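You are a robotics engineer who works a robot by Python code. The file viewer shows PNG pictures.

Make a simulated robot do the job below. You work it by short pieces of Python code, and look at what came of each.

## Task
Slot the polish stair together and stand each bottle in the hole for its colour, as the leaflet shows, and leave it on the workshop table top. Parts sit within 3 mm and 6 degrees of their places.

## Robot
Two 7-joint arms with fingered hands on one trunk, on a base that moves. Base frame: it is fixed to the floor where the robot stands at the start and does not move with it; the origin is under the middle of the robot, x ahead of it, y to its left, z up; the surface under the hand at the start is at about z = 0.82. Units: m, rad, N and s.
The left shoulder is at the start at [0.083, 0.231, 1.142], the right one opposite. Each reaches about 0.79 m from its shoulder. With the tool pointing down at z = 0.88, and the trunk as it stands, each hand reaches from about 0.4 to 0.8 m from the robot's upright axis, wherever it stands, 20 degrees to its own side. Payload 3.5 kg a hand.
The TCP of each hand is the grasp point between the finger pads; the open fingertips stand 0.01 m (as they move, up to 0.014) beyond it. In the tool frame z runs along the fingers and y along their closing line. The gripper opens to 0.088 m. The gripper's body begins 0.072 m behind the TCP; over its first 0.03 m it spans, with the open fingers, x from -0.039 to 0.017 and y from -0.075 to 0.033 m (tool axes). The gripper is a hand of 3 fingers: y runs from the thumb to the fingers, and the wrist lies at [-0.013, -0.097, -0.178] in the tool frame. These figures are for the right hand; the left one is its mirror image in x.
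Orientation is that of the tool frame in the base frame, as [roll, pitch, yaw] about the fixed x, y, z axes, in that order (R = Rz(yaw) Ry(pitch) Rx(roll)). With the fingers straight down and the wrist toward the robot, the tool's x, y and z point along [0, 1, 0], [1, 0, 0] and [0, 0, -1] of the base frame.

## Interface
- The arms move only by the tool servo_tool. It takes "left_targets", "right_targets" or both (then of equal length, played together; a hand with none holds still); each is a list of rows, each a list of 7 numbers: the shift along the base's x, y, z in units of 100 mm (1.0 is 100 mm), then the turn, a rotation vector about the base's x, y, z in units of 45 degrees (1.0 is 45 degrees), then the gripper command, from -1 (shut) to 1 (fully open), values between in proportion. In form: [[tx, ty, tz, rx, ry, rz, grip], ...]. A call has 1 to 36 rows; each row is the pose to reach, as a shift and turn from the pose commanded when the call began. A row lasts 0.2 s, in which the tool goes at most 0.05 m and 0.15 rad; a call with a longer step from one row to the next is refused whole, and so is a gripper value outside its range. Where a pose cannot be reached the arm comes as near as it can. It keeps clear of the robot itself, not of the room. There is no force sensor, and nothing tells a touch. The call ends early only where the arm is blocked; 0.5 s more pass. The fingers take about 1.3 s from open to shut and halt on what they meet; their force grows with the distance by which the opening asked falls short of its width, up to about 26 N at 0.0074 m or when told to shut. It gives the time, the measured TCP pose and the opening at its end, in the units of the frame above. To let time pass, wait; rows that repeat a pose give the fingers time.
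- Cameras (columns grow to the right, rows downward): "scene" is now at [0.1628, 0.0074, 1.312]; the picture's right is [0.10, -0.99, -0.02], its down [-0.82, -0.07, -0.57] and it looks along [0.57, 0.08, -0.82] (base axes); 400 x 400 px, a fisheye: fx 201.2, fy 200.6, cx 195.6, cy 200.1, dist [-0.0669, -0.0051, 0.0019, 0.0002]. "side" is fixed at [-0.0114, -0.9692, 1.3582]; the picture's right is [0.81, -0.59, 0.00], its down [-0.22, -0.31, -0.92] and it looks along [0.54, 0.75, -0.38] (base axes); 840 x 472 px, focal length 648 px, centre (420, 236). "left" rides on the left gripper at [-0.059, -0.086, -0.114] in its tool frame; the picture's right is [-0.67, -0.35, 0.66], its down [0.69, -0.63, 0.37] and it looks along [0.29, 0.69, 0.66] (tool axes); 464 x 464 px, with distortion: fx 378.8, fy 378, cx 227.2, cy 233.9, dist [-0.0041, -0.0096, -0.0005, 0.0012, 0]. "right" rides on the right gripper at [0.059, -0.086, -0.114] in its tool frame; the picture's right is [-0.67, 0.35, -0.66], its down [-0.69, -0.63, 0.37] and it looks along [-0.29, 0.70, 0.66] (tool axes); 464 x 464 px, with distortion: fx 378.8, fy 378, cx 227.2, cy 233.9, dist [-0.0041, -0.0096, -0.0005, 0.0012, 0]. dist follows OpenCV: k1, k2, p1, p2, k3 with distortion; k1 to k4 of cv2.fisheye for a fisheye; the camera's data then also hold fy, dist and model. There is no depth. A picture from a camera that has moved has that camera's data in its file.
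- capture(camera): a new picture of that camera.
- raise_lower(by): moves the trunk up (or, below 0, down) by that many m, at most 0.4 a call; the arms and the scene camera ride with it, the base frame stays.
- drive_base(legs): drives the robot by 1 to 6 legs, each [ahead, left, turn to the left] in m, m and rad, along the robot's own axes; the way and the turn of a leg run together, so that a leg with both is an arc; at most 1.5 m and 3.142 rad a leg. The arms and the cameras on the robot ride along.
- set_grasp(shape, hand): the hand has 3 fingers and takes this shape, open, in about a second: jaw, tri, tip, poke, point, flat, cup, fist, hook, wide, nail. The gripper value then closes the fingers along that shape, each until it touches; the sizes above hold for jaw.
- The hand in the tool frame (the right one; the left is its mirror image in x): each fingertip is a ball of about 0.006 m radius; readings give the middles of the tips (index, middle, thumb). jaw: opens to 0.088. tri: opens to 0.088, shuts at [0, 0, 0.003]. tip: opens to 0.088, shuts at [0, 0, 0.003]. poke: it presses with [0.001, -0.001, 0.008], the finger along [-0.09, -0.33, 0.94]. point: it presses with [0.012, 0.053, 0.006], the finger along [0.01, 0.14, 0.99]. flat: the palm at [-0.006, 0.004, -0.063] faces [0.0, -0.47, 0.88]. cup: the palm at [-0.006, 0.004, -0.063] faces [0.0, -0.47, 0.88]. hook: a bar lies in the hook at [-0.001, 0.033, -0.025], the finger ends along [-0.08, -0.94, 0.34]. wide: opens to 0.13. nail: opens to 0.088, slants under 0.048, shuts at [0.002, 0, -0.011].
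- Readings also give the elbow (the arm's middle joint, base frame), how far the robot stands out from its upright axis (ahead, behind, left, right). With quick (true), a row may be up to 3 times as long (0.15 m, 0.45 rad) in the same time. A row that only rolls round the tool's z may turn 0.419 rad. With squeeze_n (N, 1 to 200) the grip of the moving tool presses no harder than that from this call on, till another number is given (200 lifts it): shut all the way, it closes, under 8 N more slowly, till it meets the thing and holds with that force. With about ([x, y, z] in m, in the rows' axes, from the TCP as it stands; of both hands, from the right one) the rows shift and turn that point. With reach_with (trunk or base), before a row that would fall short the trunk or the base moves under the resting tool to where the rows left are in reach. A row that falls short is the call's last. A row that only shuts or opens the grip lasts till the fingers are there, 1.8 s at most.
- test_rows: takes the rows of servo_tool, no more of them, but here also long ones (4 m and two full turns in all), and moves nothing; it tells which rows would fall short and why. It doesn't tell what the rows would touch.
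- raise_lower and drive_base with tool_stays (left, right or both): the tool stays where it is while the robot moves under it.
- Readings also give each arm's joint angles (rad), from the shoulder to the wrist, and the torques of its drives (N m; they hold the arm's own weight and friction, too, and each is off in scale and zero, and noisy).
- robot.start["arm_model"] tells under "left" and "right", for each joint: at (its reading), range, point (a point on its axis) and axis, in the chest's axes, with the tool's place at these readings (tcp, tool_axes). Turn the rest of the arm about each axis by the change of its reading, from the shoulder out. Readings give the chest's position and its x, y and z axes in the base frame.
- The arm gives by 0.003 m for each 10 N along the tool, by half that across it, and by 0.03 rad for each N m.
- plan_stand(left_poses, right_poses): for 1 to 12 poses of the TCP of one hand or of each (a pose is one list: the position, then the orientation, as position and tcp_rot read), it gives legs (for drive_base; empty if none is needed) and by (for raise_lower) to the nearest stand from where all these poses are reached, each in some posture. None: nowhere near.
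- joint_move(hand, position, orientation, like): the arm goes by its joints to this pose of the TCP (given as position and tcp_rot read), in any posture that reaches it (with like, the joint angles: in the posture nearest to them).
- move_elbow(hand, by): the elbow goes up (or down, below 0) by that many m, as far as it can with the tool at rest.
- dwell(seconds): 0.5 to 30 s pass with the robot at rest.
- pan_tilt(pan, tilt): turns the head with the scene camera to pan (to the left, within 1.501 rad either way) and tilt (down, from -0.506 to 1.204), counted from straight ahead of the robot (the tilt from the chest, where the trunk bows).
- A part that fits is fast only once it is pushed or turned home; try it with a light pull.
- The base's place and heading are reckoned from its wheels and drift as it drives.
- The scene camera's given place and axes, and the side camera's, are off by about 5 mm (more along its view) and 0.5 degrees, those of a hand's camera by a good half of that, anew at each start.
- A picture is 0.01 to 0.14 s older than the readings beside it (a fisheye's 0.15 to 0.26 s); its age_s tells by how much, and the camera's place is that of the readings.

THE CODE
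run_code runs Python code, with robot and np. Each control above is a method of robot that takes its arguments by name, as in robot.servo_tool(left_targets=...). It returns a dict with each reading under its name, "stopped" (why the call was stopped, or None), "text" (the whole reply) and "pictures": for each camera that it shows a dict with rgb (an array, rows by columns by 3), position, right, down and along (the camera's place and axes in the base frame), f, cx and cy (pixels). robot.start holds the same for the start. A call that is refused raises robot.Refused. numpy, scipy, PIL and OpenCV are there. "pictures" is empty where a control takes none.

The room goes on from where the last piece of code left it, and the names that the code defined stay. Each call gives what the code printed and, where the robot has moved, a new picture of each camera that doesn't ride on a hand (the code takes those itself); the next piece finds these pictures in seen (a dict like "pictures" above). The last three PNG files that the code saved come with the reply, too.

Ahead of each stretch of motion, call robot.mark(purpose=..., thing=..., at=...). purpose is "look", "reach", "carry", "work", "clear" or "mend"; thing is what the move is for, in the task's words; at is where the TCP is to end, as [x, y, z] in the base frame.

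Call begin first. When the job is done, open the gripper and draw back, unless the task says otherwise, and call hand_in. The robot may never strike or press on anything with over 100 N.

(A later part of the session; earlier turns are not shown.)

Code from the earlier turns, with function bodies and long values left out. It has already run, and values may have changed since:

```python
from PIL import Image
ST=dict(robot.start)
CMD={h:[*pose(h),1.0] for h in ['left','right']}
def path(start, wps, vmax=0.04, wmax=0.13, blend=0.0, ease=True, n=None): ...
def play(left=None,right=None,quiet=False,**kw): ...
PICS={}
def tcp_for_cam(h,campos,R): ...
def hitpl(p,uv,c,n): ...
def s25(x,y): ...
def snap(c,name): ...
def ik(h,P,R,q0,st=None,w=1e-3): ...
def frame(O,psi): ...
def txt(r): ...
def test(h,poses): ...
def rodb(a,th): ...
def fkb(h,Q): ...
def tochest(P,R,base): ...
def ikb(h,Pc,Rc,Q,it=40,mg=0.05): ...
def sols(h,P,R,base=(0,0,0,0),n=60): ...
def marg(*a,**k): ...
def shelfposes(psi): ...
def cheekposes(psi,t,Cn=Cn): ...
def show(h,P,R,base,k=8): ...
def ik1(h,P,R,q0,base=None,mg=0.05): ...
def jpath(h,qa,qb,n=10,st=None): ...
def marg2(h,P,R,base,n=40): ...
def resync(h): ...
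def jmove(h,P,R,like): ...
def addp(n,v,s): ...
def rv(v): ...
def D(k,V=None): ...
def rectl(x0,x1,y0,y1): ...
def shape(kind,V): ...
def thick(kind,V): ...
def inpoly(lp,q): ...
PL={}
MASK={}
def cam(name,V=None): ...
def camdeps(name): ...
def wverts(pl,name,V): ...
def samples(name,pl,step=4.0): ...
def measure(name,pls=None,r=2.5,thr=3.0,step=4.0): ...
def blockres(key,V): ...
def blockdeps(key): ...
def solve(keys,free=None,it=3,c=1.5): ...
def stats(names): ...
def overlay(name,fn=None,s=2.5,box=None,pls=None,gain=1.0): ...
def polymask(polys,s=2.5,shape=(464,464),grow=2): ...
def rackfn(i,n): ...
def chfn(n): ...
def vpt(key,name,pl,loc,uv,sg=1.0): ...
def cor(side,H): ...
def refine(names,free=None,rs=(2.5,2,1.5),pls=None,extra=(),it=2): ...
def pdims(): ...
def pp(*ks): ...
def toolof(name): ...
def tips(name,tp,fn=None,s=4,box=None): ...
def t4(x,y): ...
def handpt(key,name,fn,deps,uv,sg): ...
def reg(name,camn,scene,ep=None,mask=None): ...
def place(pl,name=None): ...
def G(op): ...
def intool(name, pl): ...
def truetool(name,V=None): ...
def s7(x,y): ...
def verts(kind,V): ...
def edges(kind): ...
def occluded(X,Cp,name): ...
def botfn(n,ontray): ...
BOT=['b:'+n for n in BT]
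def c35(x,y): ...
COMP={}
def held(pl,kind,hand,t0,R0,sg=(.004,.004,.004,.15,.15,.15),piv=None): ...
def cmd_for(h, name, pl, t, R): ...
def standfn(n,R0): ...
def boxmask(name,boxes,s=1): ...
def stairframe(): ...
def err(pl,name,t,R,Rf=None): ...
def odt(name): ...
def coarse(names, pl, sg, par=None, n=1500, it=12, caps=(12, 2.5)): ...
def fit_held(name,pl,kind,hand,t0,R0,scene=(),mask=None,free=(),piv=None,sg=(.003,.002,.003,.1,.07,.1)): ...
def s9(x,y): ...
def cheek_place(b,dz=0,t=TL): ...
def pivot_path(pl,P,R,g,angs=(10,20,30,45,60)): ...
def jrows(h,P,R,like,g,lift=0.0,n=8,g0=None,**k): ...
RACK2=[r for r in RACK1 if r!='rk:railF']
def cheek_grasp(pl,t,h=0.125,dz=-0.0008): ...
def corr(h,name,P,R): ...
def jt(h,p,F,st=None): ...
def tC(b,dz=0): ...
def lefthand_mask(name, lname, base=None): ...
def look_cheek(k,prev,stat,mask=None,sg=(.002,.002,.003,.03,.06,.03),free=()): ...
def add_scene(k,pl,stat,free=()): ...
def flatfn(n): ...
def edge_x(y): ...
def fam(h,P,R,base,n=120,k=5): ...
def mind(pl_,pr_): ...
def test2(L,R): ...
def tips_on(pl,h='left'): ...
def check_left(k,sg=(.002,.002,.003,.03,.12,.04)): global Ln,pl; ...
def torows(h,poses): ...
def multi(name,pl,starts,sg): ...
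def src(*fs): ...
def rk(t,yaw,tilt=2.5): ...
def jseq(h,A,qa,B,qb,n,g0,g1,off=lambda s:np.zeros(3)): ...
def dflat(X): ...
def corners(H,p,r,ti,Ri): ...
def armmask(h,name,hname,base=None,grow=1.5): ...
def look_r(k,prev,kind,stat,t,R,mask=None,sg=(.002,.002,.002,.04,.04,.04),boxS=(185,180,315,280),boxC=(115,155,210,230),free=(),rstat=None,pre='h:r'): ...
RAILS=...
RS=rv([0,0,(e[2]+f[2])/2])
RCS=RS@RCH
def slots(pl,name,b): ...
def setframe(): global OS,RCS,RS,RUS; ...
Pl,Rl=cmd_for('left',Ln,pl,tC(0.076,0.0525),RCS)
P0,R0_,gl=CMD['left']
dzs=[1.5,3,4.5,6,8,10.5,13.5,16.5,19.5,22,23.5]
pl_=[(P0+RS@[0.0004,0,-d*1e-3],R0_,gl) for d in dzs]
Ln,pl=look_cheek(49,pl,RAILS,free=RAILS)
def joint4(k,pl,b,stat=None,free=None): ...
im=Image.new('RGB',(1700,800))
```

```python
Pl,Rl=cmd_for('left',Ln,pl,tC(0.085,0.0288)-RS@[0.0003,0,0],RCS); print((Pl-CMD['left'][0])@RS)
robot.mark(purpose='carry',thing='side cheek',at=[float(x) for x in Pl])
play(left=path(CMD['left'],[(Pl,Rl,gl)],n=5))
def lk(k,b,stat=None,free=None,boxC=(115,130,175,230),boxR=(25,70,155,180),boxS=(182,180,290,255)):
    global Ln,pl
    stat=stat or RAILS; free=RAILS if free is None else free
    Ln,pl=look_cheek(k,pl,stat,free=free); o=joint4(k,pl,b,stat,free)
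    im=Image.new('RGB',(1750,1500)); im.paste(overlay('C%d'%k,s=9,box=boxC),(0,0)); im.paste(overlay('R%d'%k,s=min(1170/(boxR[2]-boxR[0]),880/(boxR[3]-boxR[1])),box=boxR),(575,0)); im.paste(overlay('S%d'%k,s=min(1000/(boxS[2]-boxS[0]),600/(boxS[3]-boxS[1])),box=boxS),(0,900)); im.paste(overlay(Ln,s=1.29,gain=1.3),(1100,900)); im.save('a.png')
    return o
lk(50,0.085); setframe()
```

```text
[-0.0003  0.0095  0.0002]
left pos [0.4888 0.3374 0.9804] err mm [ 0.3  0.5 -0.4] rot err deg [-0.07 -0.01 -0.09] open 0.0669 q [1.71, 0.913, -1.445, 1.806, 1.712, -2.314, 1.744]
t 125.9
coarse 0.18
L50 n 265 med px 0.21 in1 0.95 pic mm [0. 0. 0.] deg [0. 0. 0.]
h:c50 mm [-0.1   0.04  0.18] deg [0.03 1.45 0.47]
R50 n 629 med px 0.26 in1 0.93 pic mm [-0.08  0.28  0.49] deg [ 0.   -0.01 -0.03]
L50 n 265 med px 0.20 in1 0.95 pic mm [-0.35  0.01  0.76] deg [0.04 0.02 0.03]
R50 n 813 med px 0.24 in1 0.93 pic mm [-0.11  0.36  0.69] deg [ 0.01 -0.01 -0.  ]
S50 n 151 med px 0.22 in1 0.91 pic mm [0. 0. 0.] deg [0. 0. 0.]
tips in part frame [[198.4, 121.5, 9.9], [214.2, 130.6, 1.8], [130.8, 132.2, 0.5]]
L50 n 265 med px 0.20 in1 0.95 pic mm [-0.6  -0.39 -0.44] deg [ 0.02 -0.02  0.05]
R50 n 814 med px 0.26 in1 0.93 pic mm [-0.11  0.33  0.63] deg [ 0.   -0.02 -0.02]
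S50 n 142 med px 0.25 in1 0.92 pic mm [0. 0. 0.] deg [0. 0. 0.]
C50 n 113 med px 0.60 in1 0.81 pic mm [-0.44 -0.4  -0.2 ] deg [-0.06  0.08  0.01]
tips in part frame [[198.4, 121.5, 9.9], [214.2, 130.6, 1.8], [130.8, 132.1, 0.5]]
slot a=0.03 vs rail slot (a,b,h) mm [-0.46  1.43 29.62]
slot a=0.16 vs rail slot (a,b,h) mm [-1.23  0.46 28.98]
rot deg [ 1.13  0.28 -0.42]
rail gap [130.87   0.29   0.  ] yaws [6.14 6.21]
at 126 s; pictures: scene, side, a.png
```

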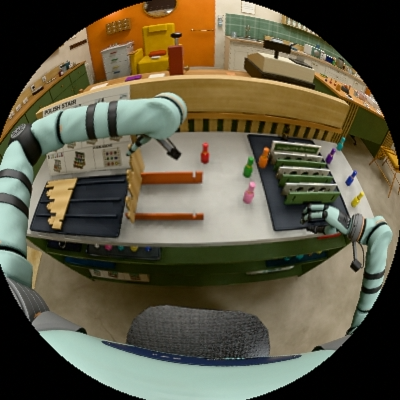

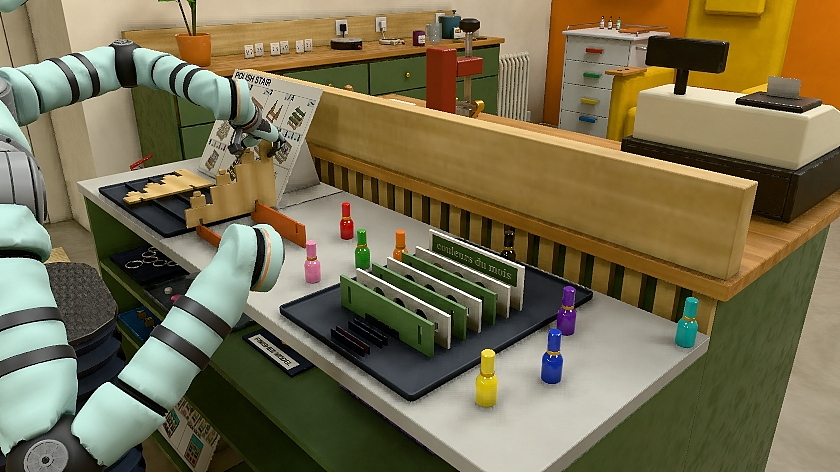

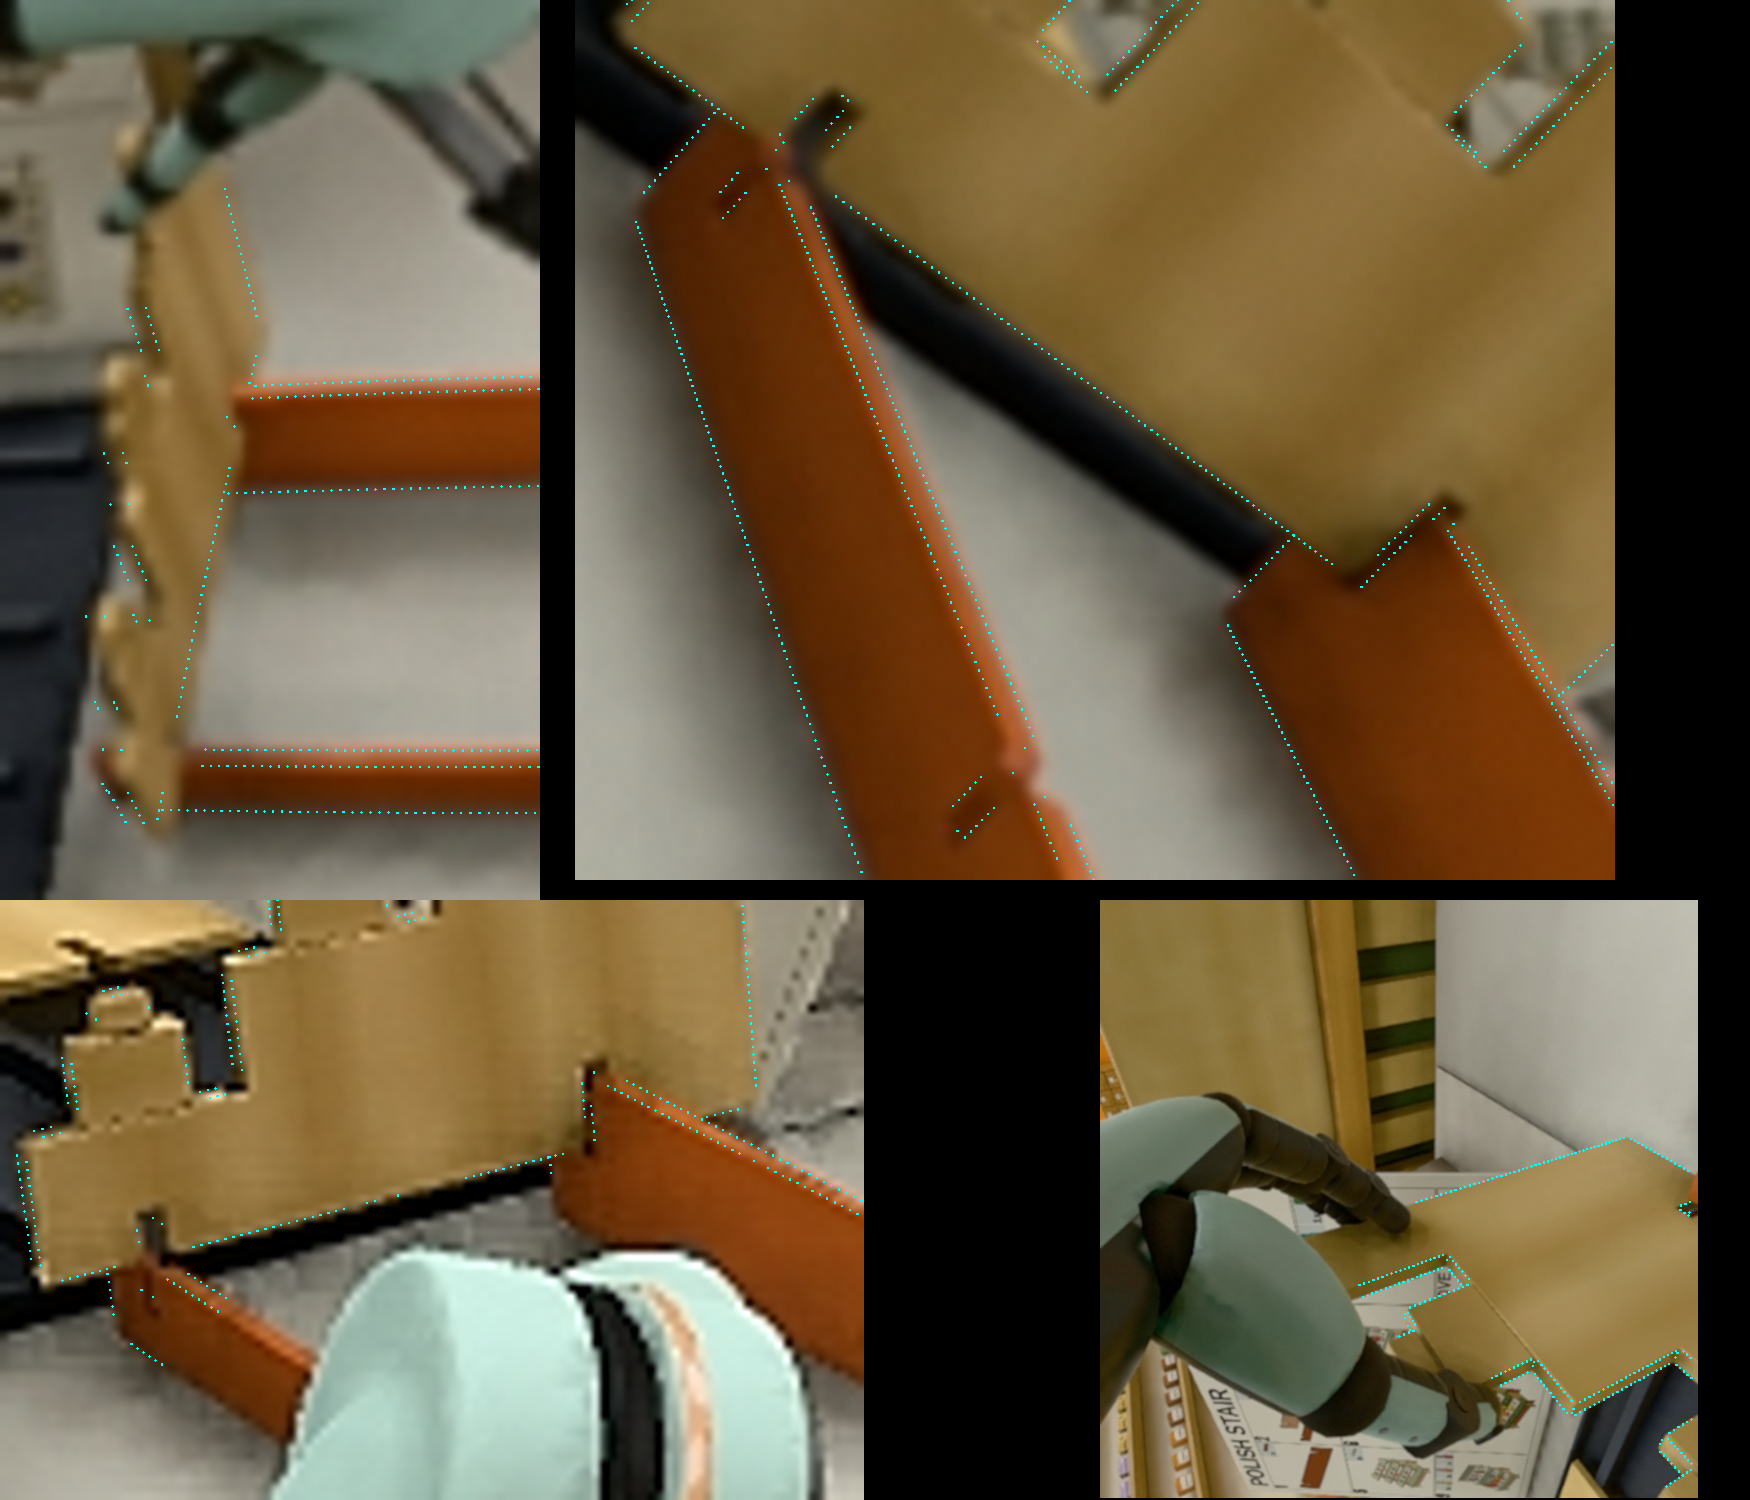

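```python
lk(51,0.085); setframe()
for n in('C48','C49','C50','C51'): print(n,PICS[n]['position'],PICS[n].get('age_s'),PICS[n]['st']['time'],PICS[n]['along'])
im=Image.new('RGB',(1600,900))
for i,n in enumerate(('C48','C49','C50','C51')): im.paste(overlay(n,s=10,box=(118,140,158,230)),(400*i,0))
im.save('b.png')
```

```text
coarse 0.19
L51 n 266 med px 0.20 in1 0.95 pic mm [0. 0. 0.] deg [0. 0. 0.]
h:c51 mm [-0.02  0.01  0.03] deg [-0.04  0.03  0.02]
R51 n 628 med px 0.24 in1 0.93 pic mm [-0.07  0.3   0.61] deg [ 0.01 -0.01 -0.03]
L51 n 264 med px 0.18 in1 0.95 pic mm [-0.34  0.04  0.79] deg [0.04 0.03 0.03]
R51 n 813 med px 0.24 in1 0.92 pic mm [-0.1   0.36  0.69] deg [ 0.01 -0.01 -0.01]
S51 n 151 med px 0.23 in1 0.90 pic mm [0. 0. 0.] deg [0. 0. 0.]
tips in part frame [[198.4, 121.5, 9.9], [214.2, 130.6, 1.8], [130.8, 132.2, 0.5]]
L51 n 265 med px 0.18 in1 0.95 pic mm [-0.62 -0.38 -0.44] deg [ 0.02 -0.02  0.06]
R51 n 814 med px 0.25 in1 0.92 pic mm [-0.1   0.34  0.63] deg [ 0.   -0.02 -0.02]
S51 n 142 med px 0.25 in1 0.90 pic mm [0. 0. 0.] deg [0. 0. 0.]
C51 n 114 med px 0.61 in1 0.82 pic mm [-0.39 -0.42 -0.2 ] deg [-0.06  0.07  0.  ]
tips in part frame [[198.4, 121.5, 9.9], [214.2, 130.6, 1.9], [130.8, 132.1, 0.5]]
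slot a=0.03 vs rail slot (a,b,h) mm [-0.45  1.36 29.66]
slot a=0.16 vs rail slot (a,b,h) mm [-1.15  0.39 29.01]
rot deg [ 1.13  0.28 -0.29]
rail gap [130.85   0.28   0.  ] yaws [6.15 6.25]
C48 [0.0927 0.1219 1.3106] 0.179 122.3 [ 0.565   0.0731 -0.8219]
C49 [0.0924 0.1219 1.311 ] 0.177 124.8 [ 0.5654  0.073  -0.8216]
C50 [0.0923 0.1221 1.311 ] 0.177 125.9 [ 0.5654  0.0729 -0.8216]
C51 [0.0923 0.1221 1.311 ] 0.177 125.9 [ 0.5654  0.0729 -0.8216]
at 126 s; pictures: a.png, b.png
```

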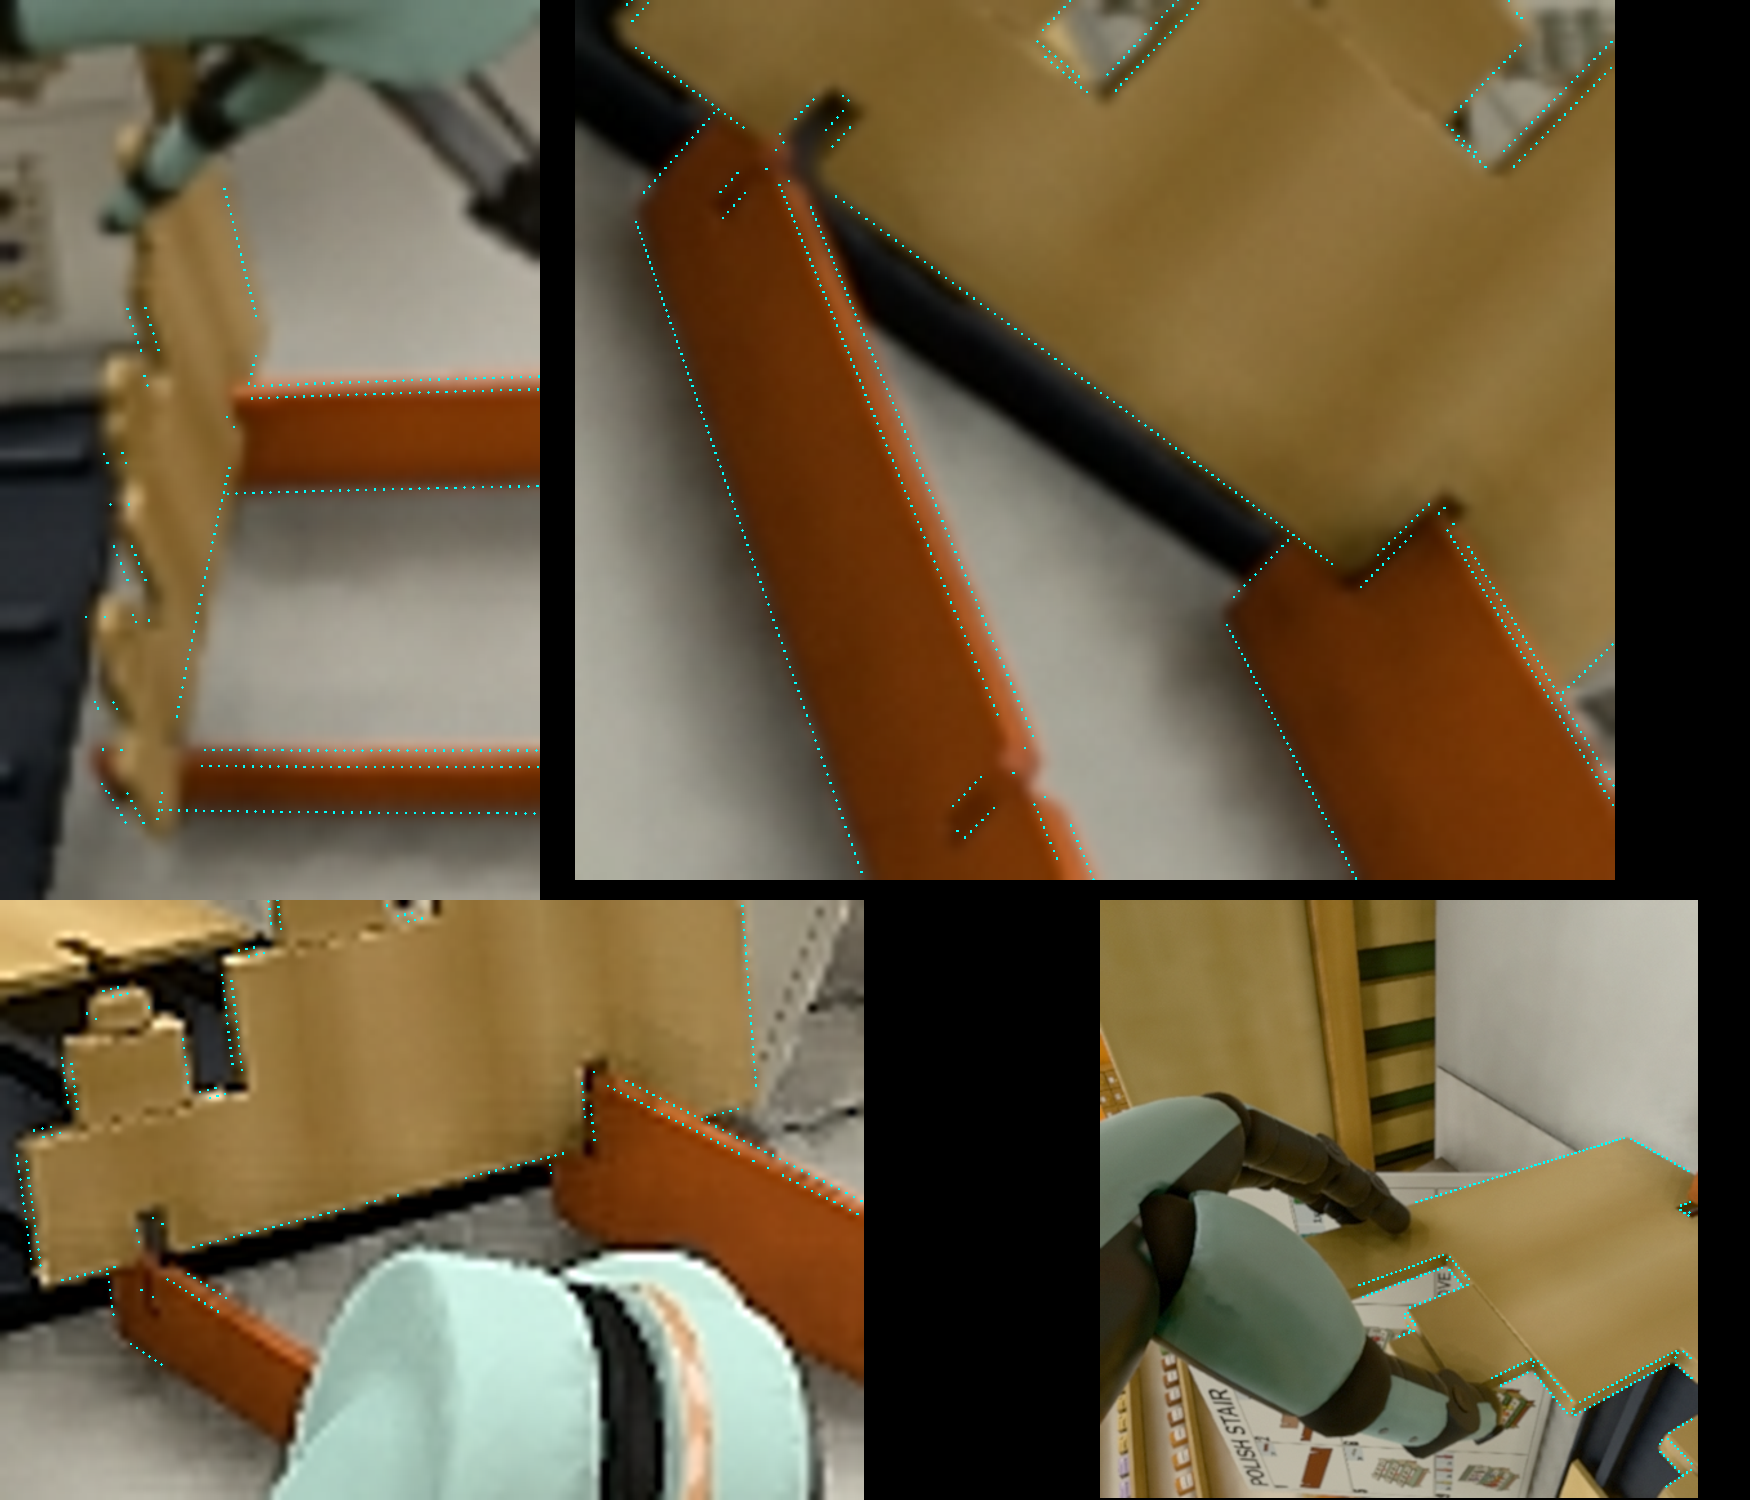

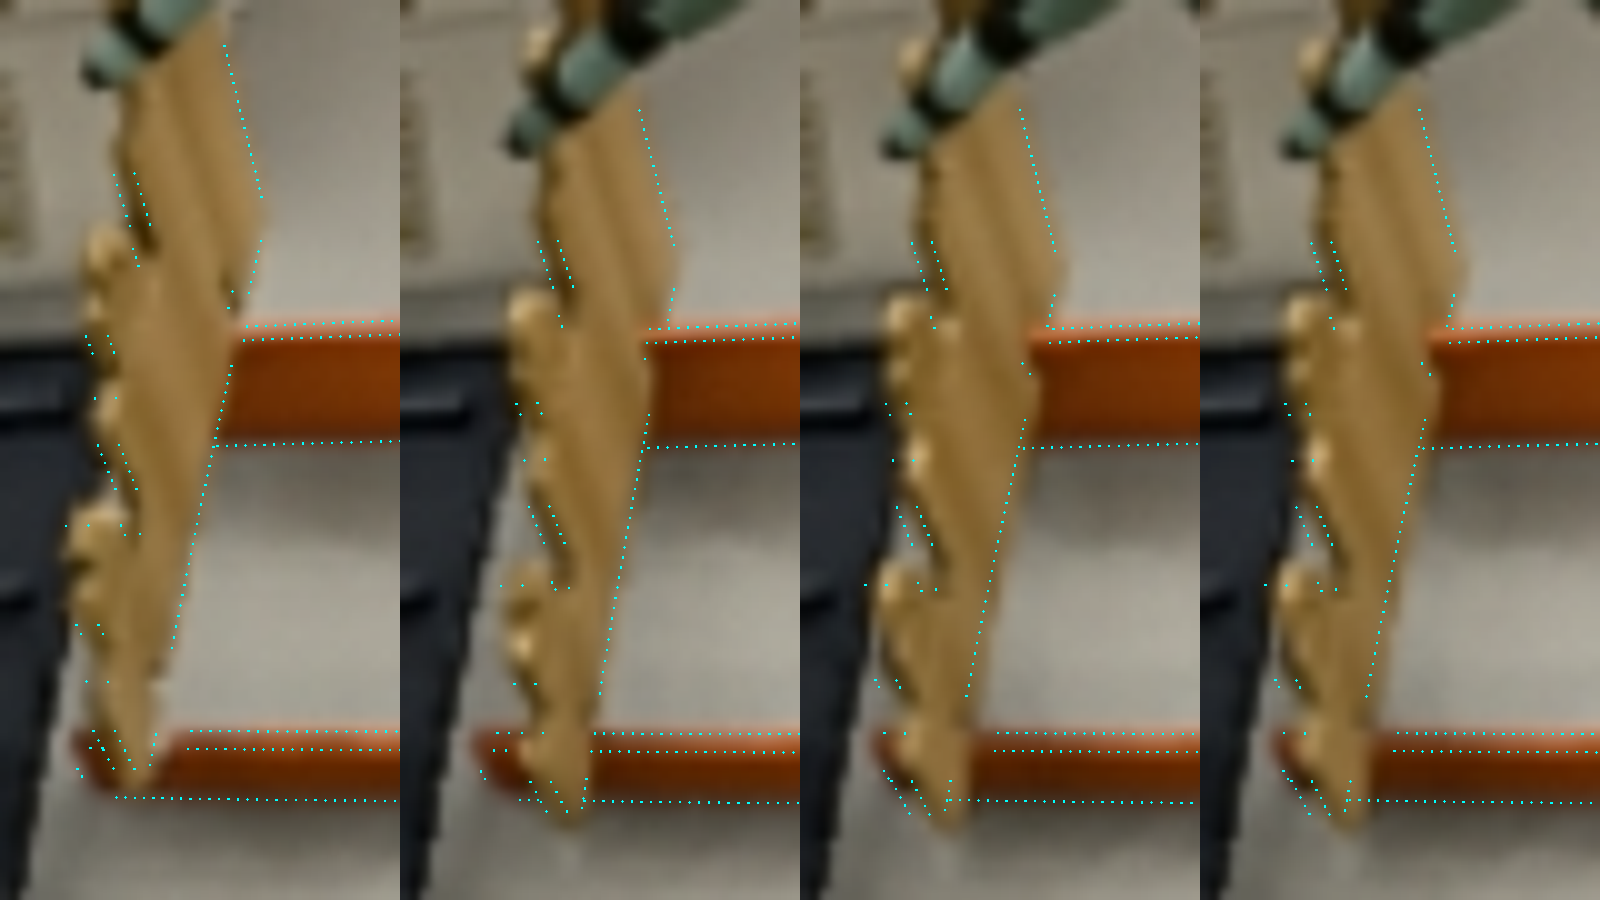

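```python
for n in('L51','R51','S51','C51'): print(n,PICS[n].get('age_s'))
def freepl(n,kind,t0,R0,piv=(0,0,0),sg=(.01,.01,.01,.1,.1,.1)):
    addp(n,np.zeros(6),sg); pv=t0+R0@np.array(piv,float)
    def f(V,name=None):
        e=V[n]; A=rv(e[3:]); return pv+A@(t0-pv)+e[:3],A@R0
    PL[n]=(kind,f,lambda name:[n])
def outside(k,b,stat=None,shift=(0,0,0)):
    stat=stat or RAILS; n='w:c%d'%k; t0,R0=place('h:c%d'%k,'L%d'%k); freepl(n,'cheek',t0+RS@np.array(shift),R0,(.12,.05,0))
    ns=[]
    for c_,camn in (('R','right'),('S','side'),('C','scene')):
        o='%s%d'%(c_,k); nm=o+'w'; PICS[nm]=dict(PICS[o]); reg(nm,camn,[n]+stat+(BOT+RACK2 if c_=='R' else []),None,MASK[o]); ns.append(nm)
    refine(ns,free=lambda m:m.startswith('pic:') and m[4:] in ns[::2],rs=(2,1.5),pls=stat+RACK2)
    refine(ns,free=lambda m:m==n or (m.startswith('pic:') and m[4:] in ns[::2]),rs=(2.5,2,1.5,1.5),it=3)
    return slots(n,None,b)
outside(51,0.085,shift=(-0.001,-0.0025,0.0008)); outside(49,0.085); outside(48,0.085)
im=Image.new('RGB',(1750,1500)); k=51
im.paste(overlay('C51w',s=9,box=(115,130,175,230)),(0,0)); im.paste(overlay('R51w',s=8,box=(25,70,155,180)),(575,0)); im.paste(overlay('S51w',s=8,box=(182,180,290,255)),(0,900)); im.save('a.png')
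```

```text
L51 0.035
R51 0.015
S51 0.067
C51 0.177
R51w n 627 med px 0.27 in1 0.96 pic mm [-0.16  0.33  0.53] deg [-0.01 -0.03 -0.02]
S51w n 49 med px 0.19 in1 0.96 pic mm [0. 0. 0.] deg [0. 0. 0.]
C51w n 81 med px 0.38 in1 0.90 pic mm [ 0.21 -0.4   0.01] deg [-0.05 -0.03 -0.03]
R51w n 811 med px 0.24 in1 0.93 pic mm [-0.09  0.35  0.64] deg [ 0.   -0.02 -0.03]
S51w n 138 med px 0.25 in1 0.90 pic mm [0. 0. 0.] deg [0. 0. 0.]
C51w n 114 med px 0.33 in1 0.92 pic mm [-0.12 -0.41 -0.12] deg [-0.05  0.02 -0.01]
slot a=0.03 vs rail slot (a,b,h) mm [-2.98 -4.9  31.56]
slot a=0.16 vs rail slot (a,b,h) mm [-3.69 -3.8  30.32]
rot deg [0.57 0.55 0.6 ]
R49w n 623 med px 0.25 in1 0.95 pic mm [0.02 0.36 0.54] deg [-0.01 -0.01 -0.03]
S49w n 44 med px 0.30 in1 0.95 pic mm [0. 0. 0.] deg [0. 0. 0.]
C49w n 86 med px 0.34 in1 0.83 pic mm [ 0.17 -0.37  0.02] deg [-0.05 -0.03 -0.03]
R49w n 806 med px 0.22 in1 0.93 pic mm [0.09 0.41 0.57] deg [-0.01 -0.   -0.04]
S49w n 132 med px 0.31 in1 0.92 pic mm [0. 0. 0.] deg [0. 0. 0.]
C49w n 119 med px 0.30 in1 0.87 pic mm [-0.18 -0.32 -0.16] deg [-0.04  0.01 -0.02]
slot a=0.03 vs rail slot (a,b,h) mm [ 1.73 -9.25 27.7 ]
slot a=0.16 vs rail slot (a,b,h) mm [ 1.02 -7.96 28.08]
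rot deg [ 0.16 -0.17  0.69]
R48w n 639 med px 0.27 in1 0.97 pic mm [-0.09  0.33  0.59] deg [-0.   -0.03 -0.01]
S48w n 51 med px 0.12 in1 0.92 pic mm [0. 0. 0.] deg [0. 0. 0.]
C48w n 85 med px 0.38 in1 0.89 pic mm [ 0.17 -0.31 -0.05] deg [-0.04 -0.03 -0.02]
R48w n 838 med px 0.23 in1 0.93 pic mm [0.04 0.3  0.68] deg [ 0.01 -0.01 -0.03]
S48w n 150 med px 0.21 in1 0.95 pic mm [0. 0. 0.] deg [0. 0. 0.]
C48w n 122 med px 0.34 in1 0.90 pic mm [-0.02 -0.23 -0.15] deg [-0.04 -0.01 -0.  ]
slot a=0.03 vs rail slot (a,b,h) mm [ 0.   -8.28 52.7 ]
slot a=0.16 vs rail slot (a,b,h) mm [-0.7  -8.47 51.8 ]
rot deg [0.42 0.4  0.03]
at 126 s; pictures: a.png
```

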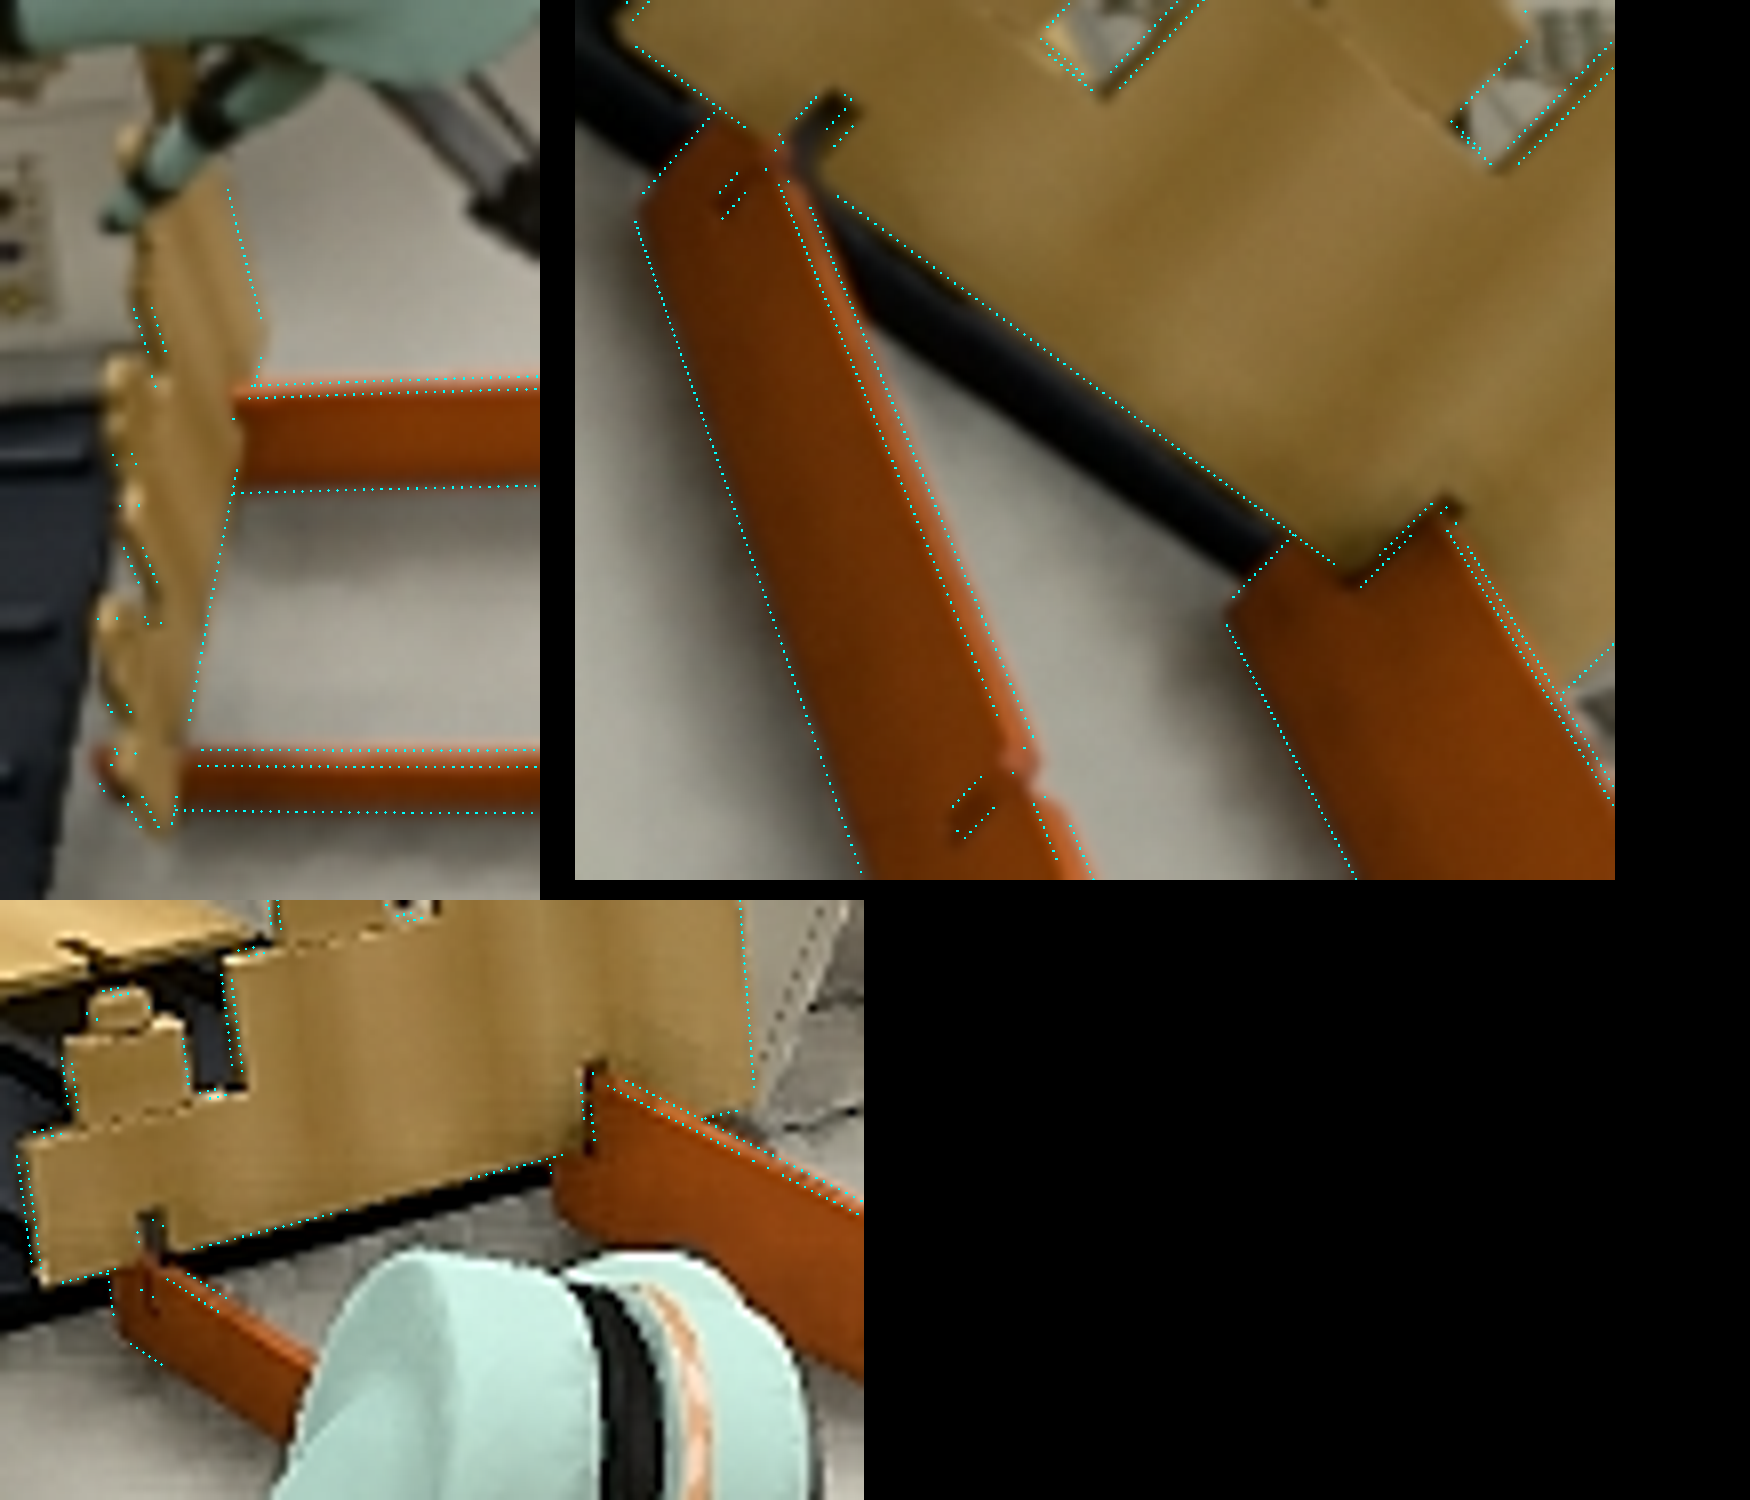

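```python
r=robot.capture(camera='scene'); print(r['text'][:300])
r=robot.dwell(seconds=0.5); ST.update(r); print(ST['time'])
lk(52,0.085); setframe()
```

```text
taken
126.4
coarse 0.19
L52 n 266 med px 0.23 in1 0.95 pic mm [0. 0. 0.] deg [0. 0. 0.]
h:c52 mm [0.   0.01 0.07] deg [-0.13 -0.39  0.07]
R52 n 633 med px 0.25 in1 0.93 pic mm [-0.03  0.28  0.64] deg [ 0.   -0.01 -0.02]
L52 n 267 med px 0.22 in1 0.95 pic mm [-0.51  0.13  0.76] deg [0.06 0.03 0.03]
R52 n 816 med px 0.24 in1 0.92 pic mm [0.03 0.34 0.66] deg [-0.    0.   -0.02]
S52 n 148 med px 0.20 in1 0.92 pic mm [0. 0. 0.] deg [0. 0. 0.]
tips in part frame [[198.4, 121.5, 9.9], [214.1, 130.7, 1.8], [130.8, 132.2, 0.6]]
L52 n 268 med px 0.22 in1 0.94 pic mm [-0.7  -0.2  -0.07] deg [0.08 0.   0.05]
R52 n 818 med px 0.26 in1 0.92 pic mm [-0.04  0.26  0.58] deg [ 0.   -0.01 -0.02]
S52 n 140 med px 0.23 in1 0.92 pic mm [0. 0. 0.] deg [0. 0. 0.]
C52 n 116 med px 0.36 in1 0.91 pic mm [ 0.01 -0.39 -0.05] deg [-0.04 -0.01 -0.03]
tips in part frame [[198.4, 121.5, 9.9], [214.2, 130.7, 1.9], [130.8, 132.1, 0.6]]
slot a=0.03 vs rail slot (a,b,h) mm [-0.18  0.95 29.63]
slot a=0.16 vs rail slot (a,b,h) mm [-1.    0.04 28.98]
rot deg [ 0.8   0.28 -0.27]
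rail gap [130.91   0.34   0.  ] yaws [6.15 6.21]
at 126 s; pictures: scene, side, a.png
```

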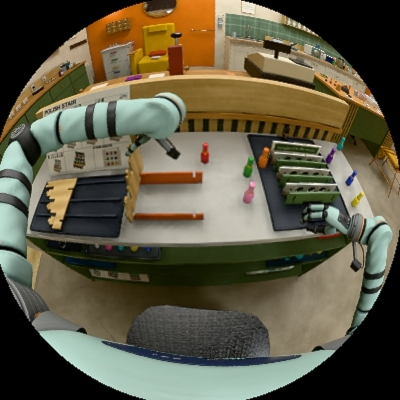

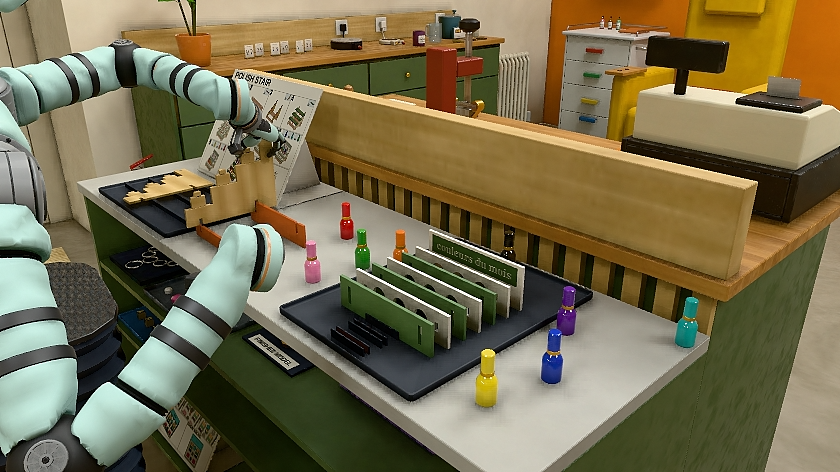

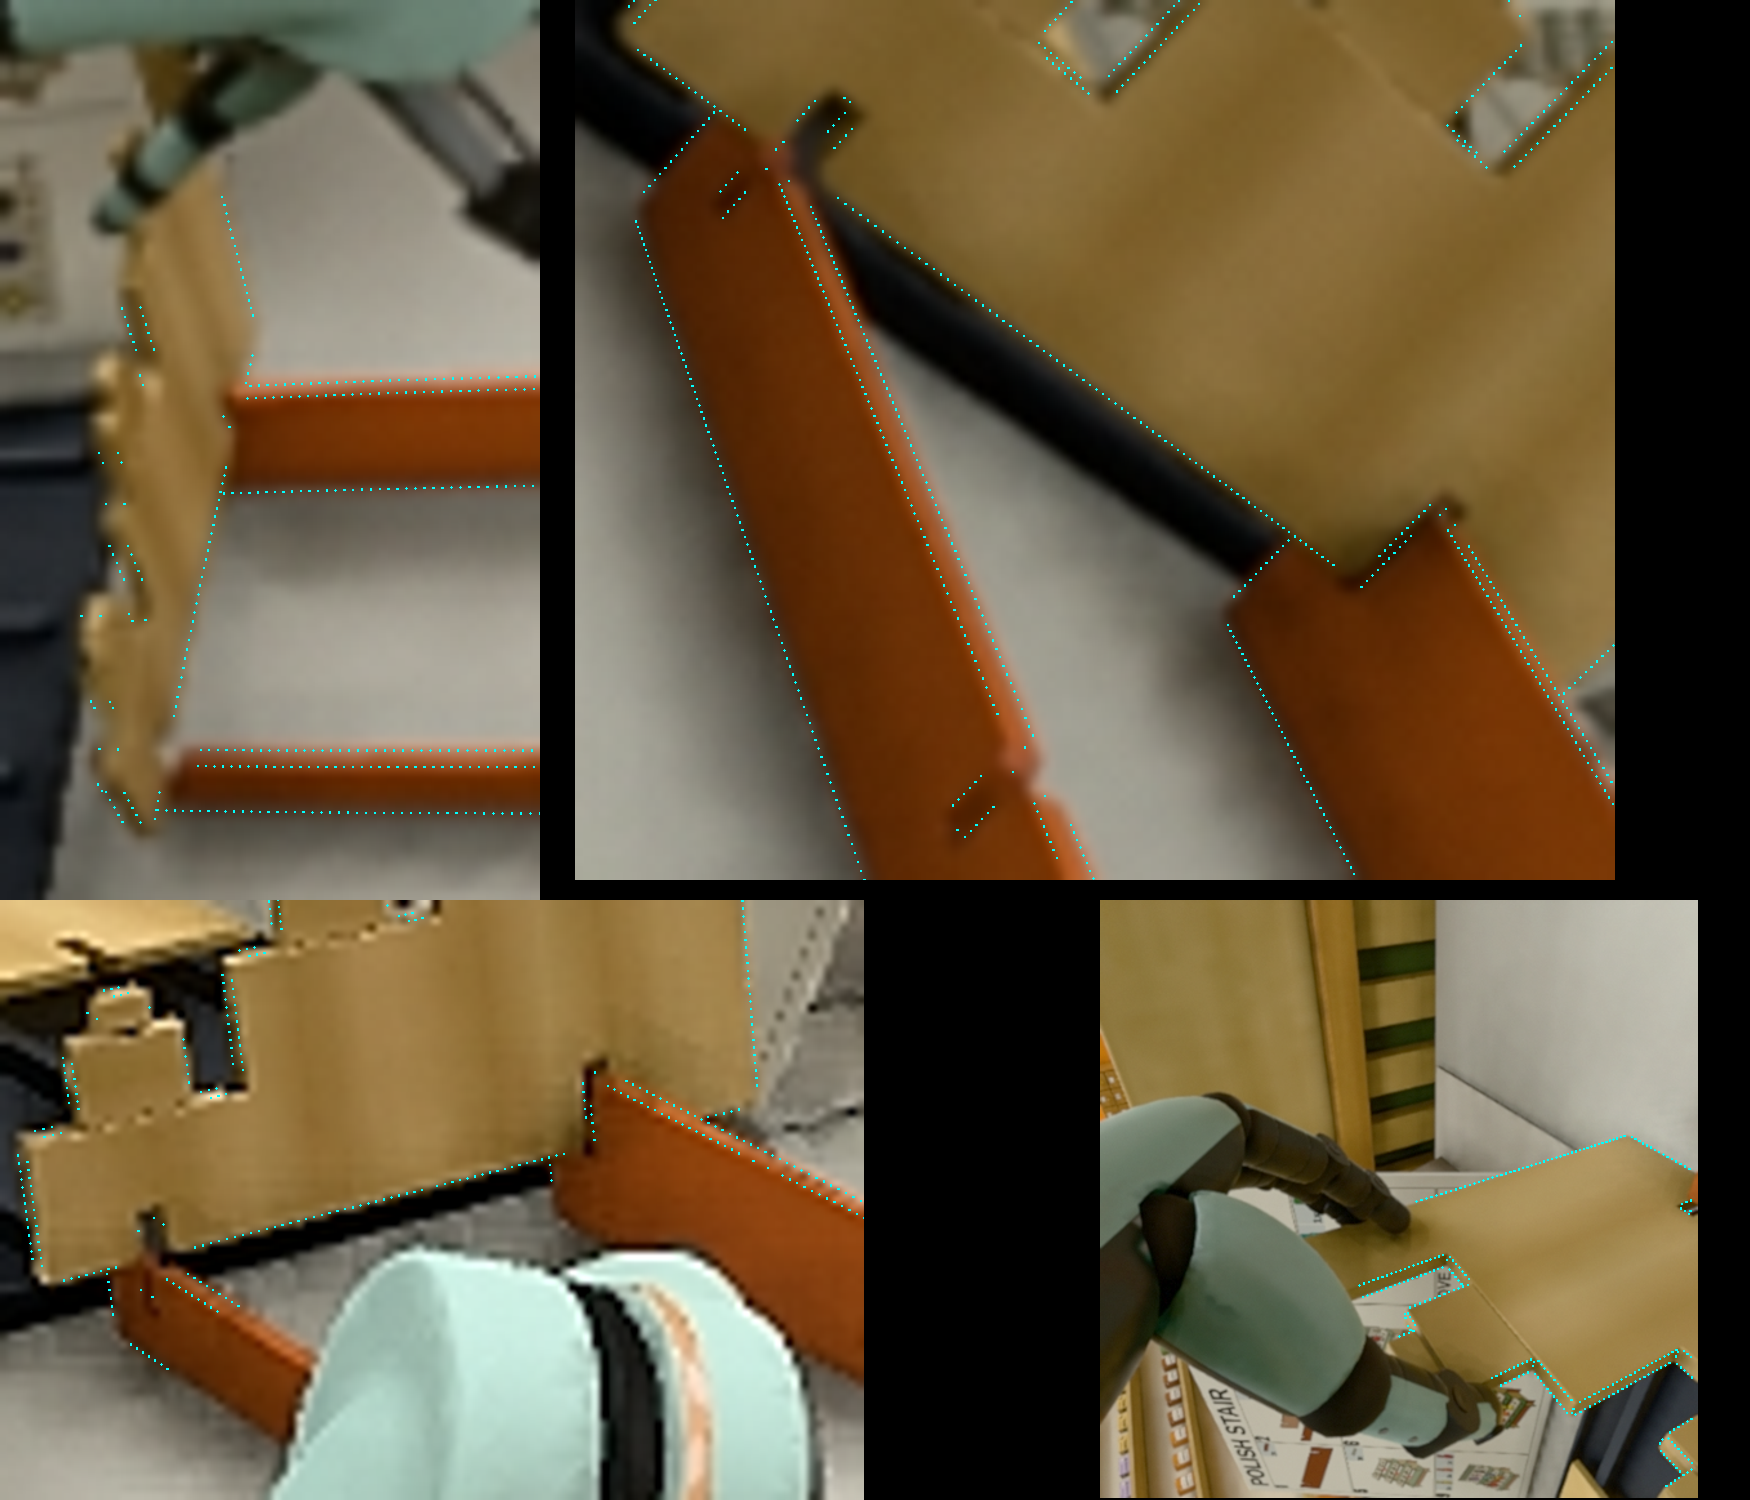

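```python
P0,R0_,gl=CMD['left']
dzs=[2,3.5,5,6.5,8,10,11.5,11.7]
pl_=[(P0+RS@[0.0003,-0.0002,-d*1e-3],R0_,gl) for d in dzs]
robot.mark(purpose='carry',thing='side cheek',at=[float(x) for x in pl_[-1][0]])
play(left=pl_)
lk(53,0.085); setframe()
```

```text
left pos [0.4886 0.3367 0.9687] err mm [-0.2 -0.1 -0.4] rot err deg [-0.07 -0.01 -0.09] open 0.0669 q [1.688, 0.906, -1.452, 1.806, 1.682, -2.299, 1.747]
t 128.1
coarse 0.24
L53 n 256 med px 0.23 in1 0.95 pic mm [0. 0. 0.] deg [0. 0. 0.]
h:c53 mm [-0.01  0.03  0.07] deg [ 0.   -0.47  0.01]
R53 n 625 med px 0.25 in1 0.93 pic mm [-0.02  0.34  0.55] deg [ 0.   -0.01 -0.03]
L53 n 254 med px 0.23 in1 0.96 pic mm [-0.44  0.12  0.5 ] deg [-0.02  0.   -0.07]
R53 n 796 med px 0.26 in1 0.94 pic mm [-0.08  0.45  0.48] deg [-0.02 -0.01 -0.  ]
S53 n 142 med px 0.22 in1 0.96 pic mm [0. 0. 0.] deg [0. 0. 0.]
tips in part frame [[198.4, 121.5, 9.9], [214.1, 130.7, 1.9], [130.8, 132.2, 0.6]]
L53 n 254 med px 0.24 in1 0.95 pic mm [-0.62 -0.25 -0.37] deg [-0.02 -0.05 -0.05]
R53 n 797 med px 0.26 in1 0.94 pic mm [-0.09  0.41  0.43] deg [-0.02 -0.02 -0.01]
S53 n 125 med px 0.22 in1 0.96 pic mm [0. 0. 0.] deg [0. 0. 0.]
C53 n 115 med px 0.37 in1 0.90 pic mm [-0.21 -0.36 -0.16] deg [-0.04  0.03 -0.02]
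tips in part frame [[198.4, 121.4, 9.9], [214.2, 130.7, 2.0], [130.8, 132.1, 0.5]]
slot a=0.03 vs rail slot (a,b,h) mm [ 0.36  1.61 17.5 ]
slot a=0.16 vs rail slot (a,b,h) mm [-0.71  0.96 16.72]
rot deg [ 0.36  0.34 -0.19]
rail gap [130.92   0.22   0.  ] yaws [6.23 6.13]
at 128 s; pictures: scene, side, a.png
```

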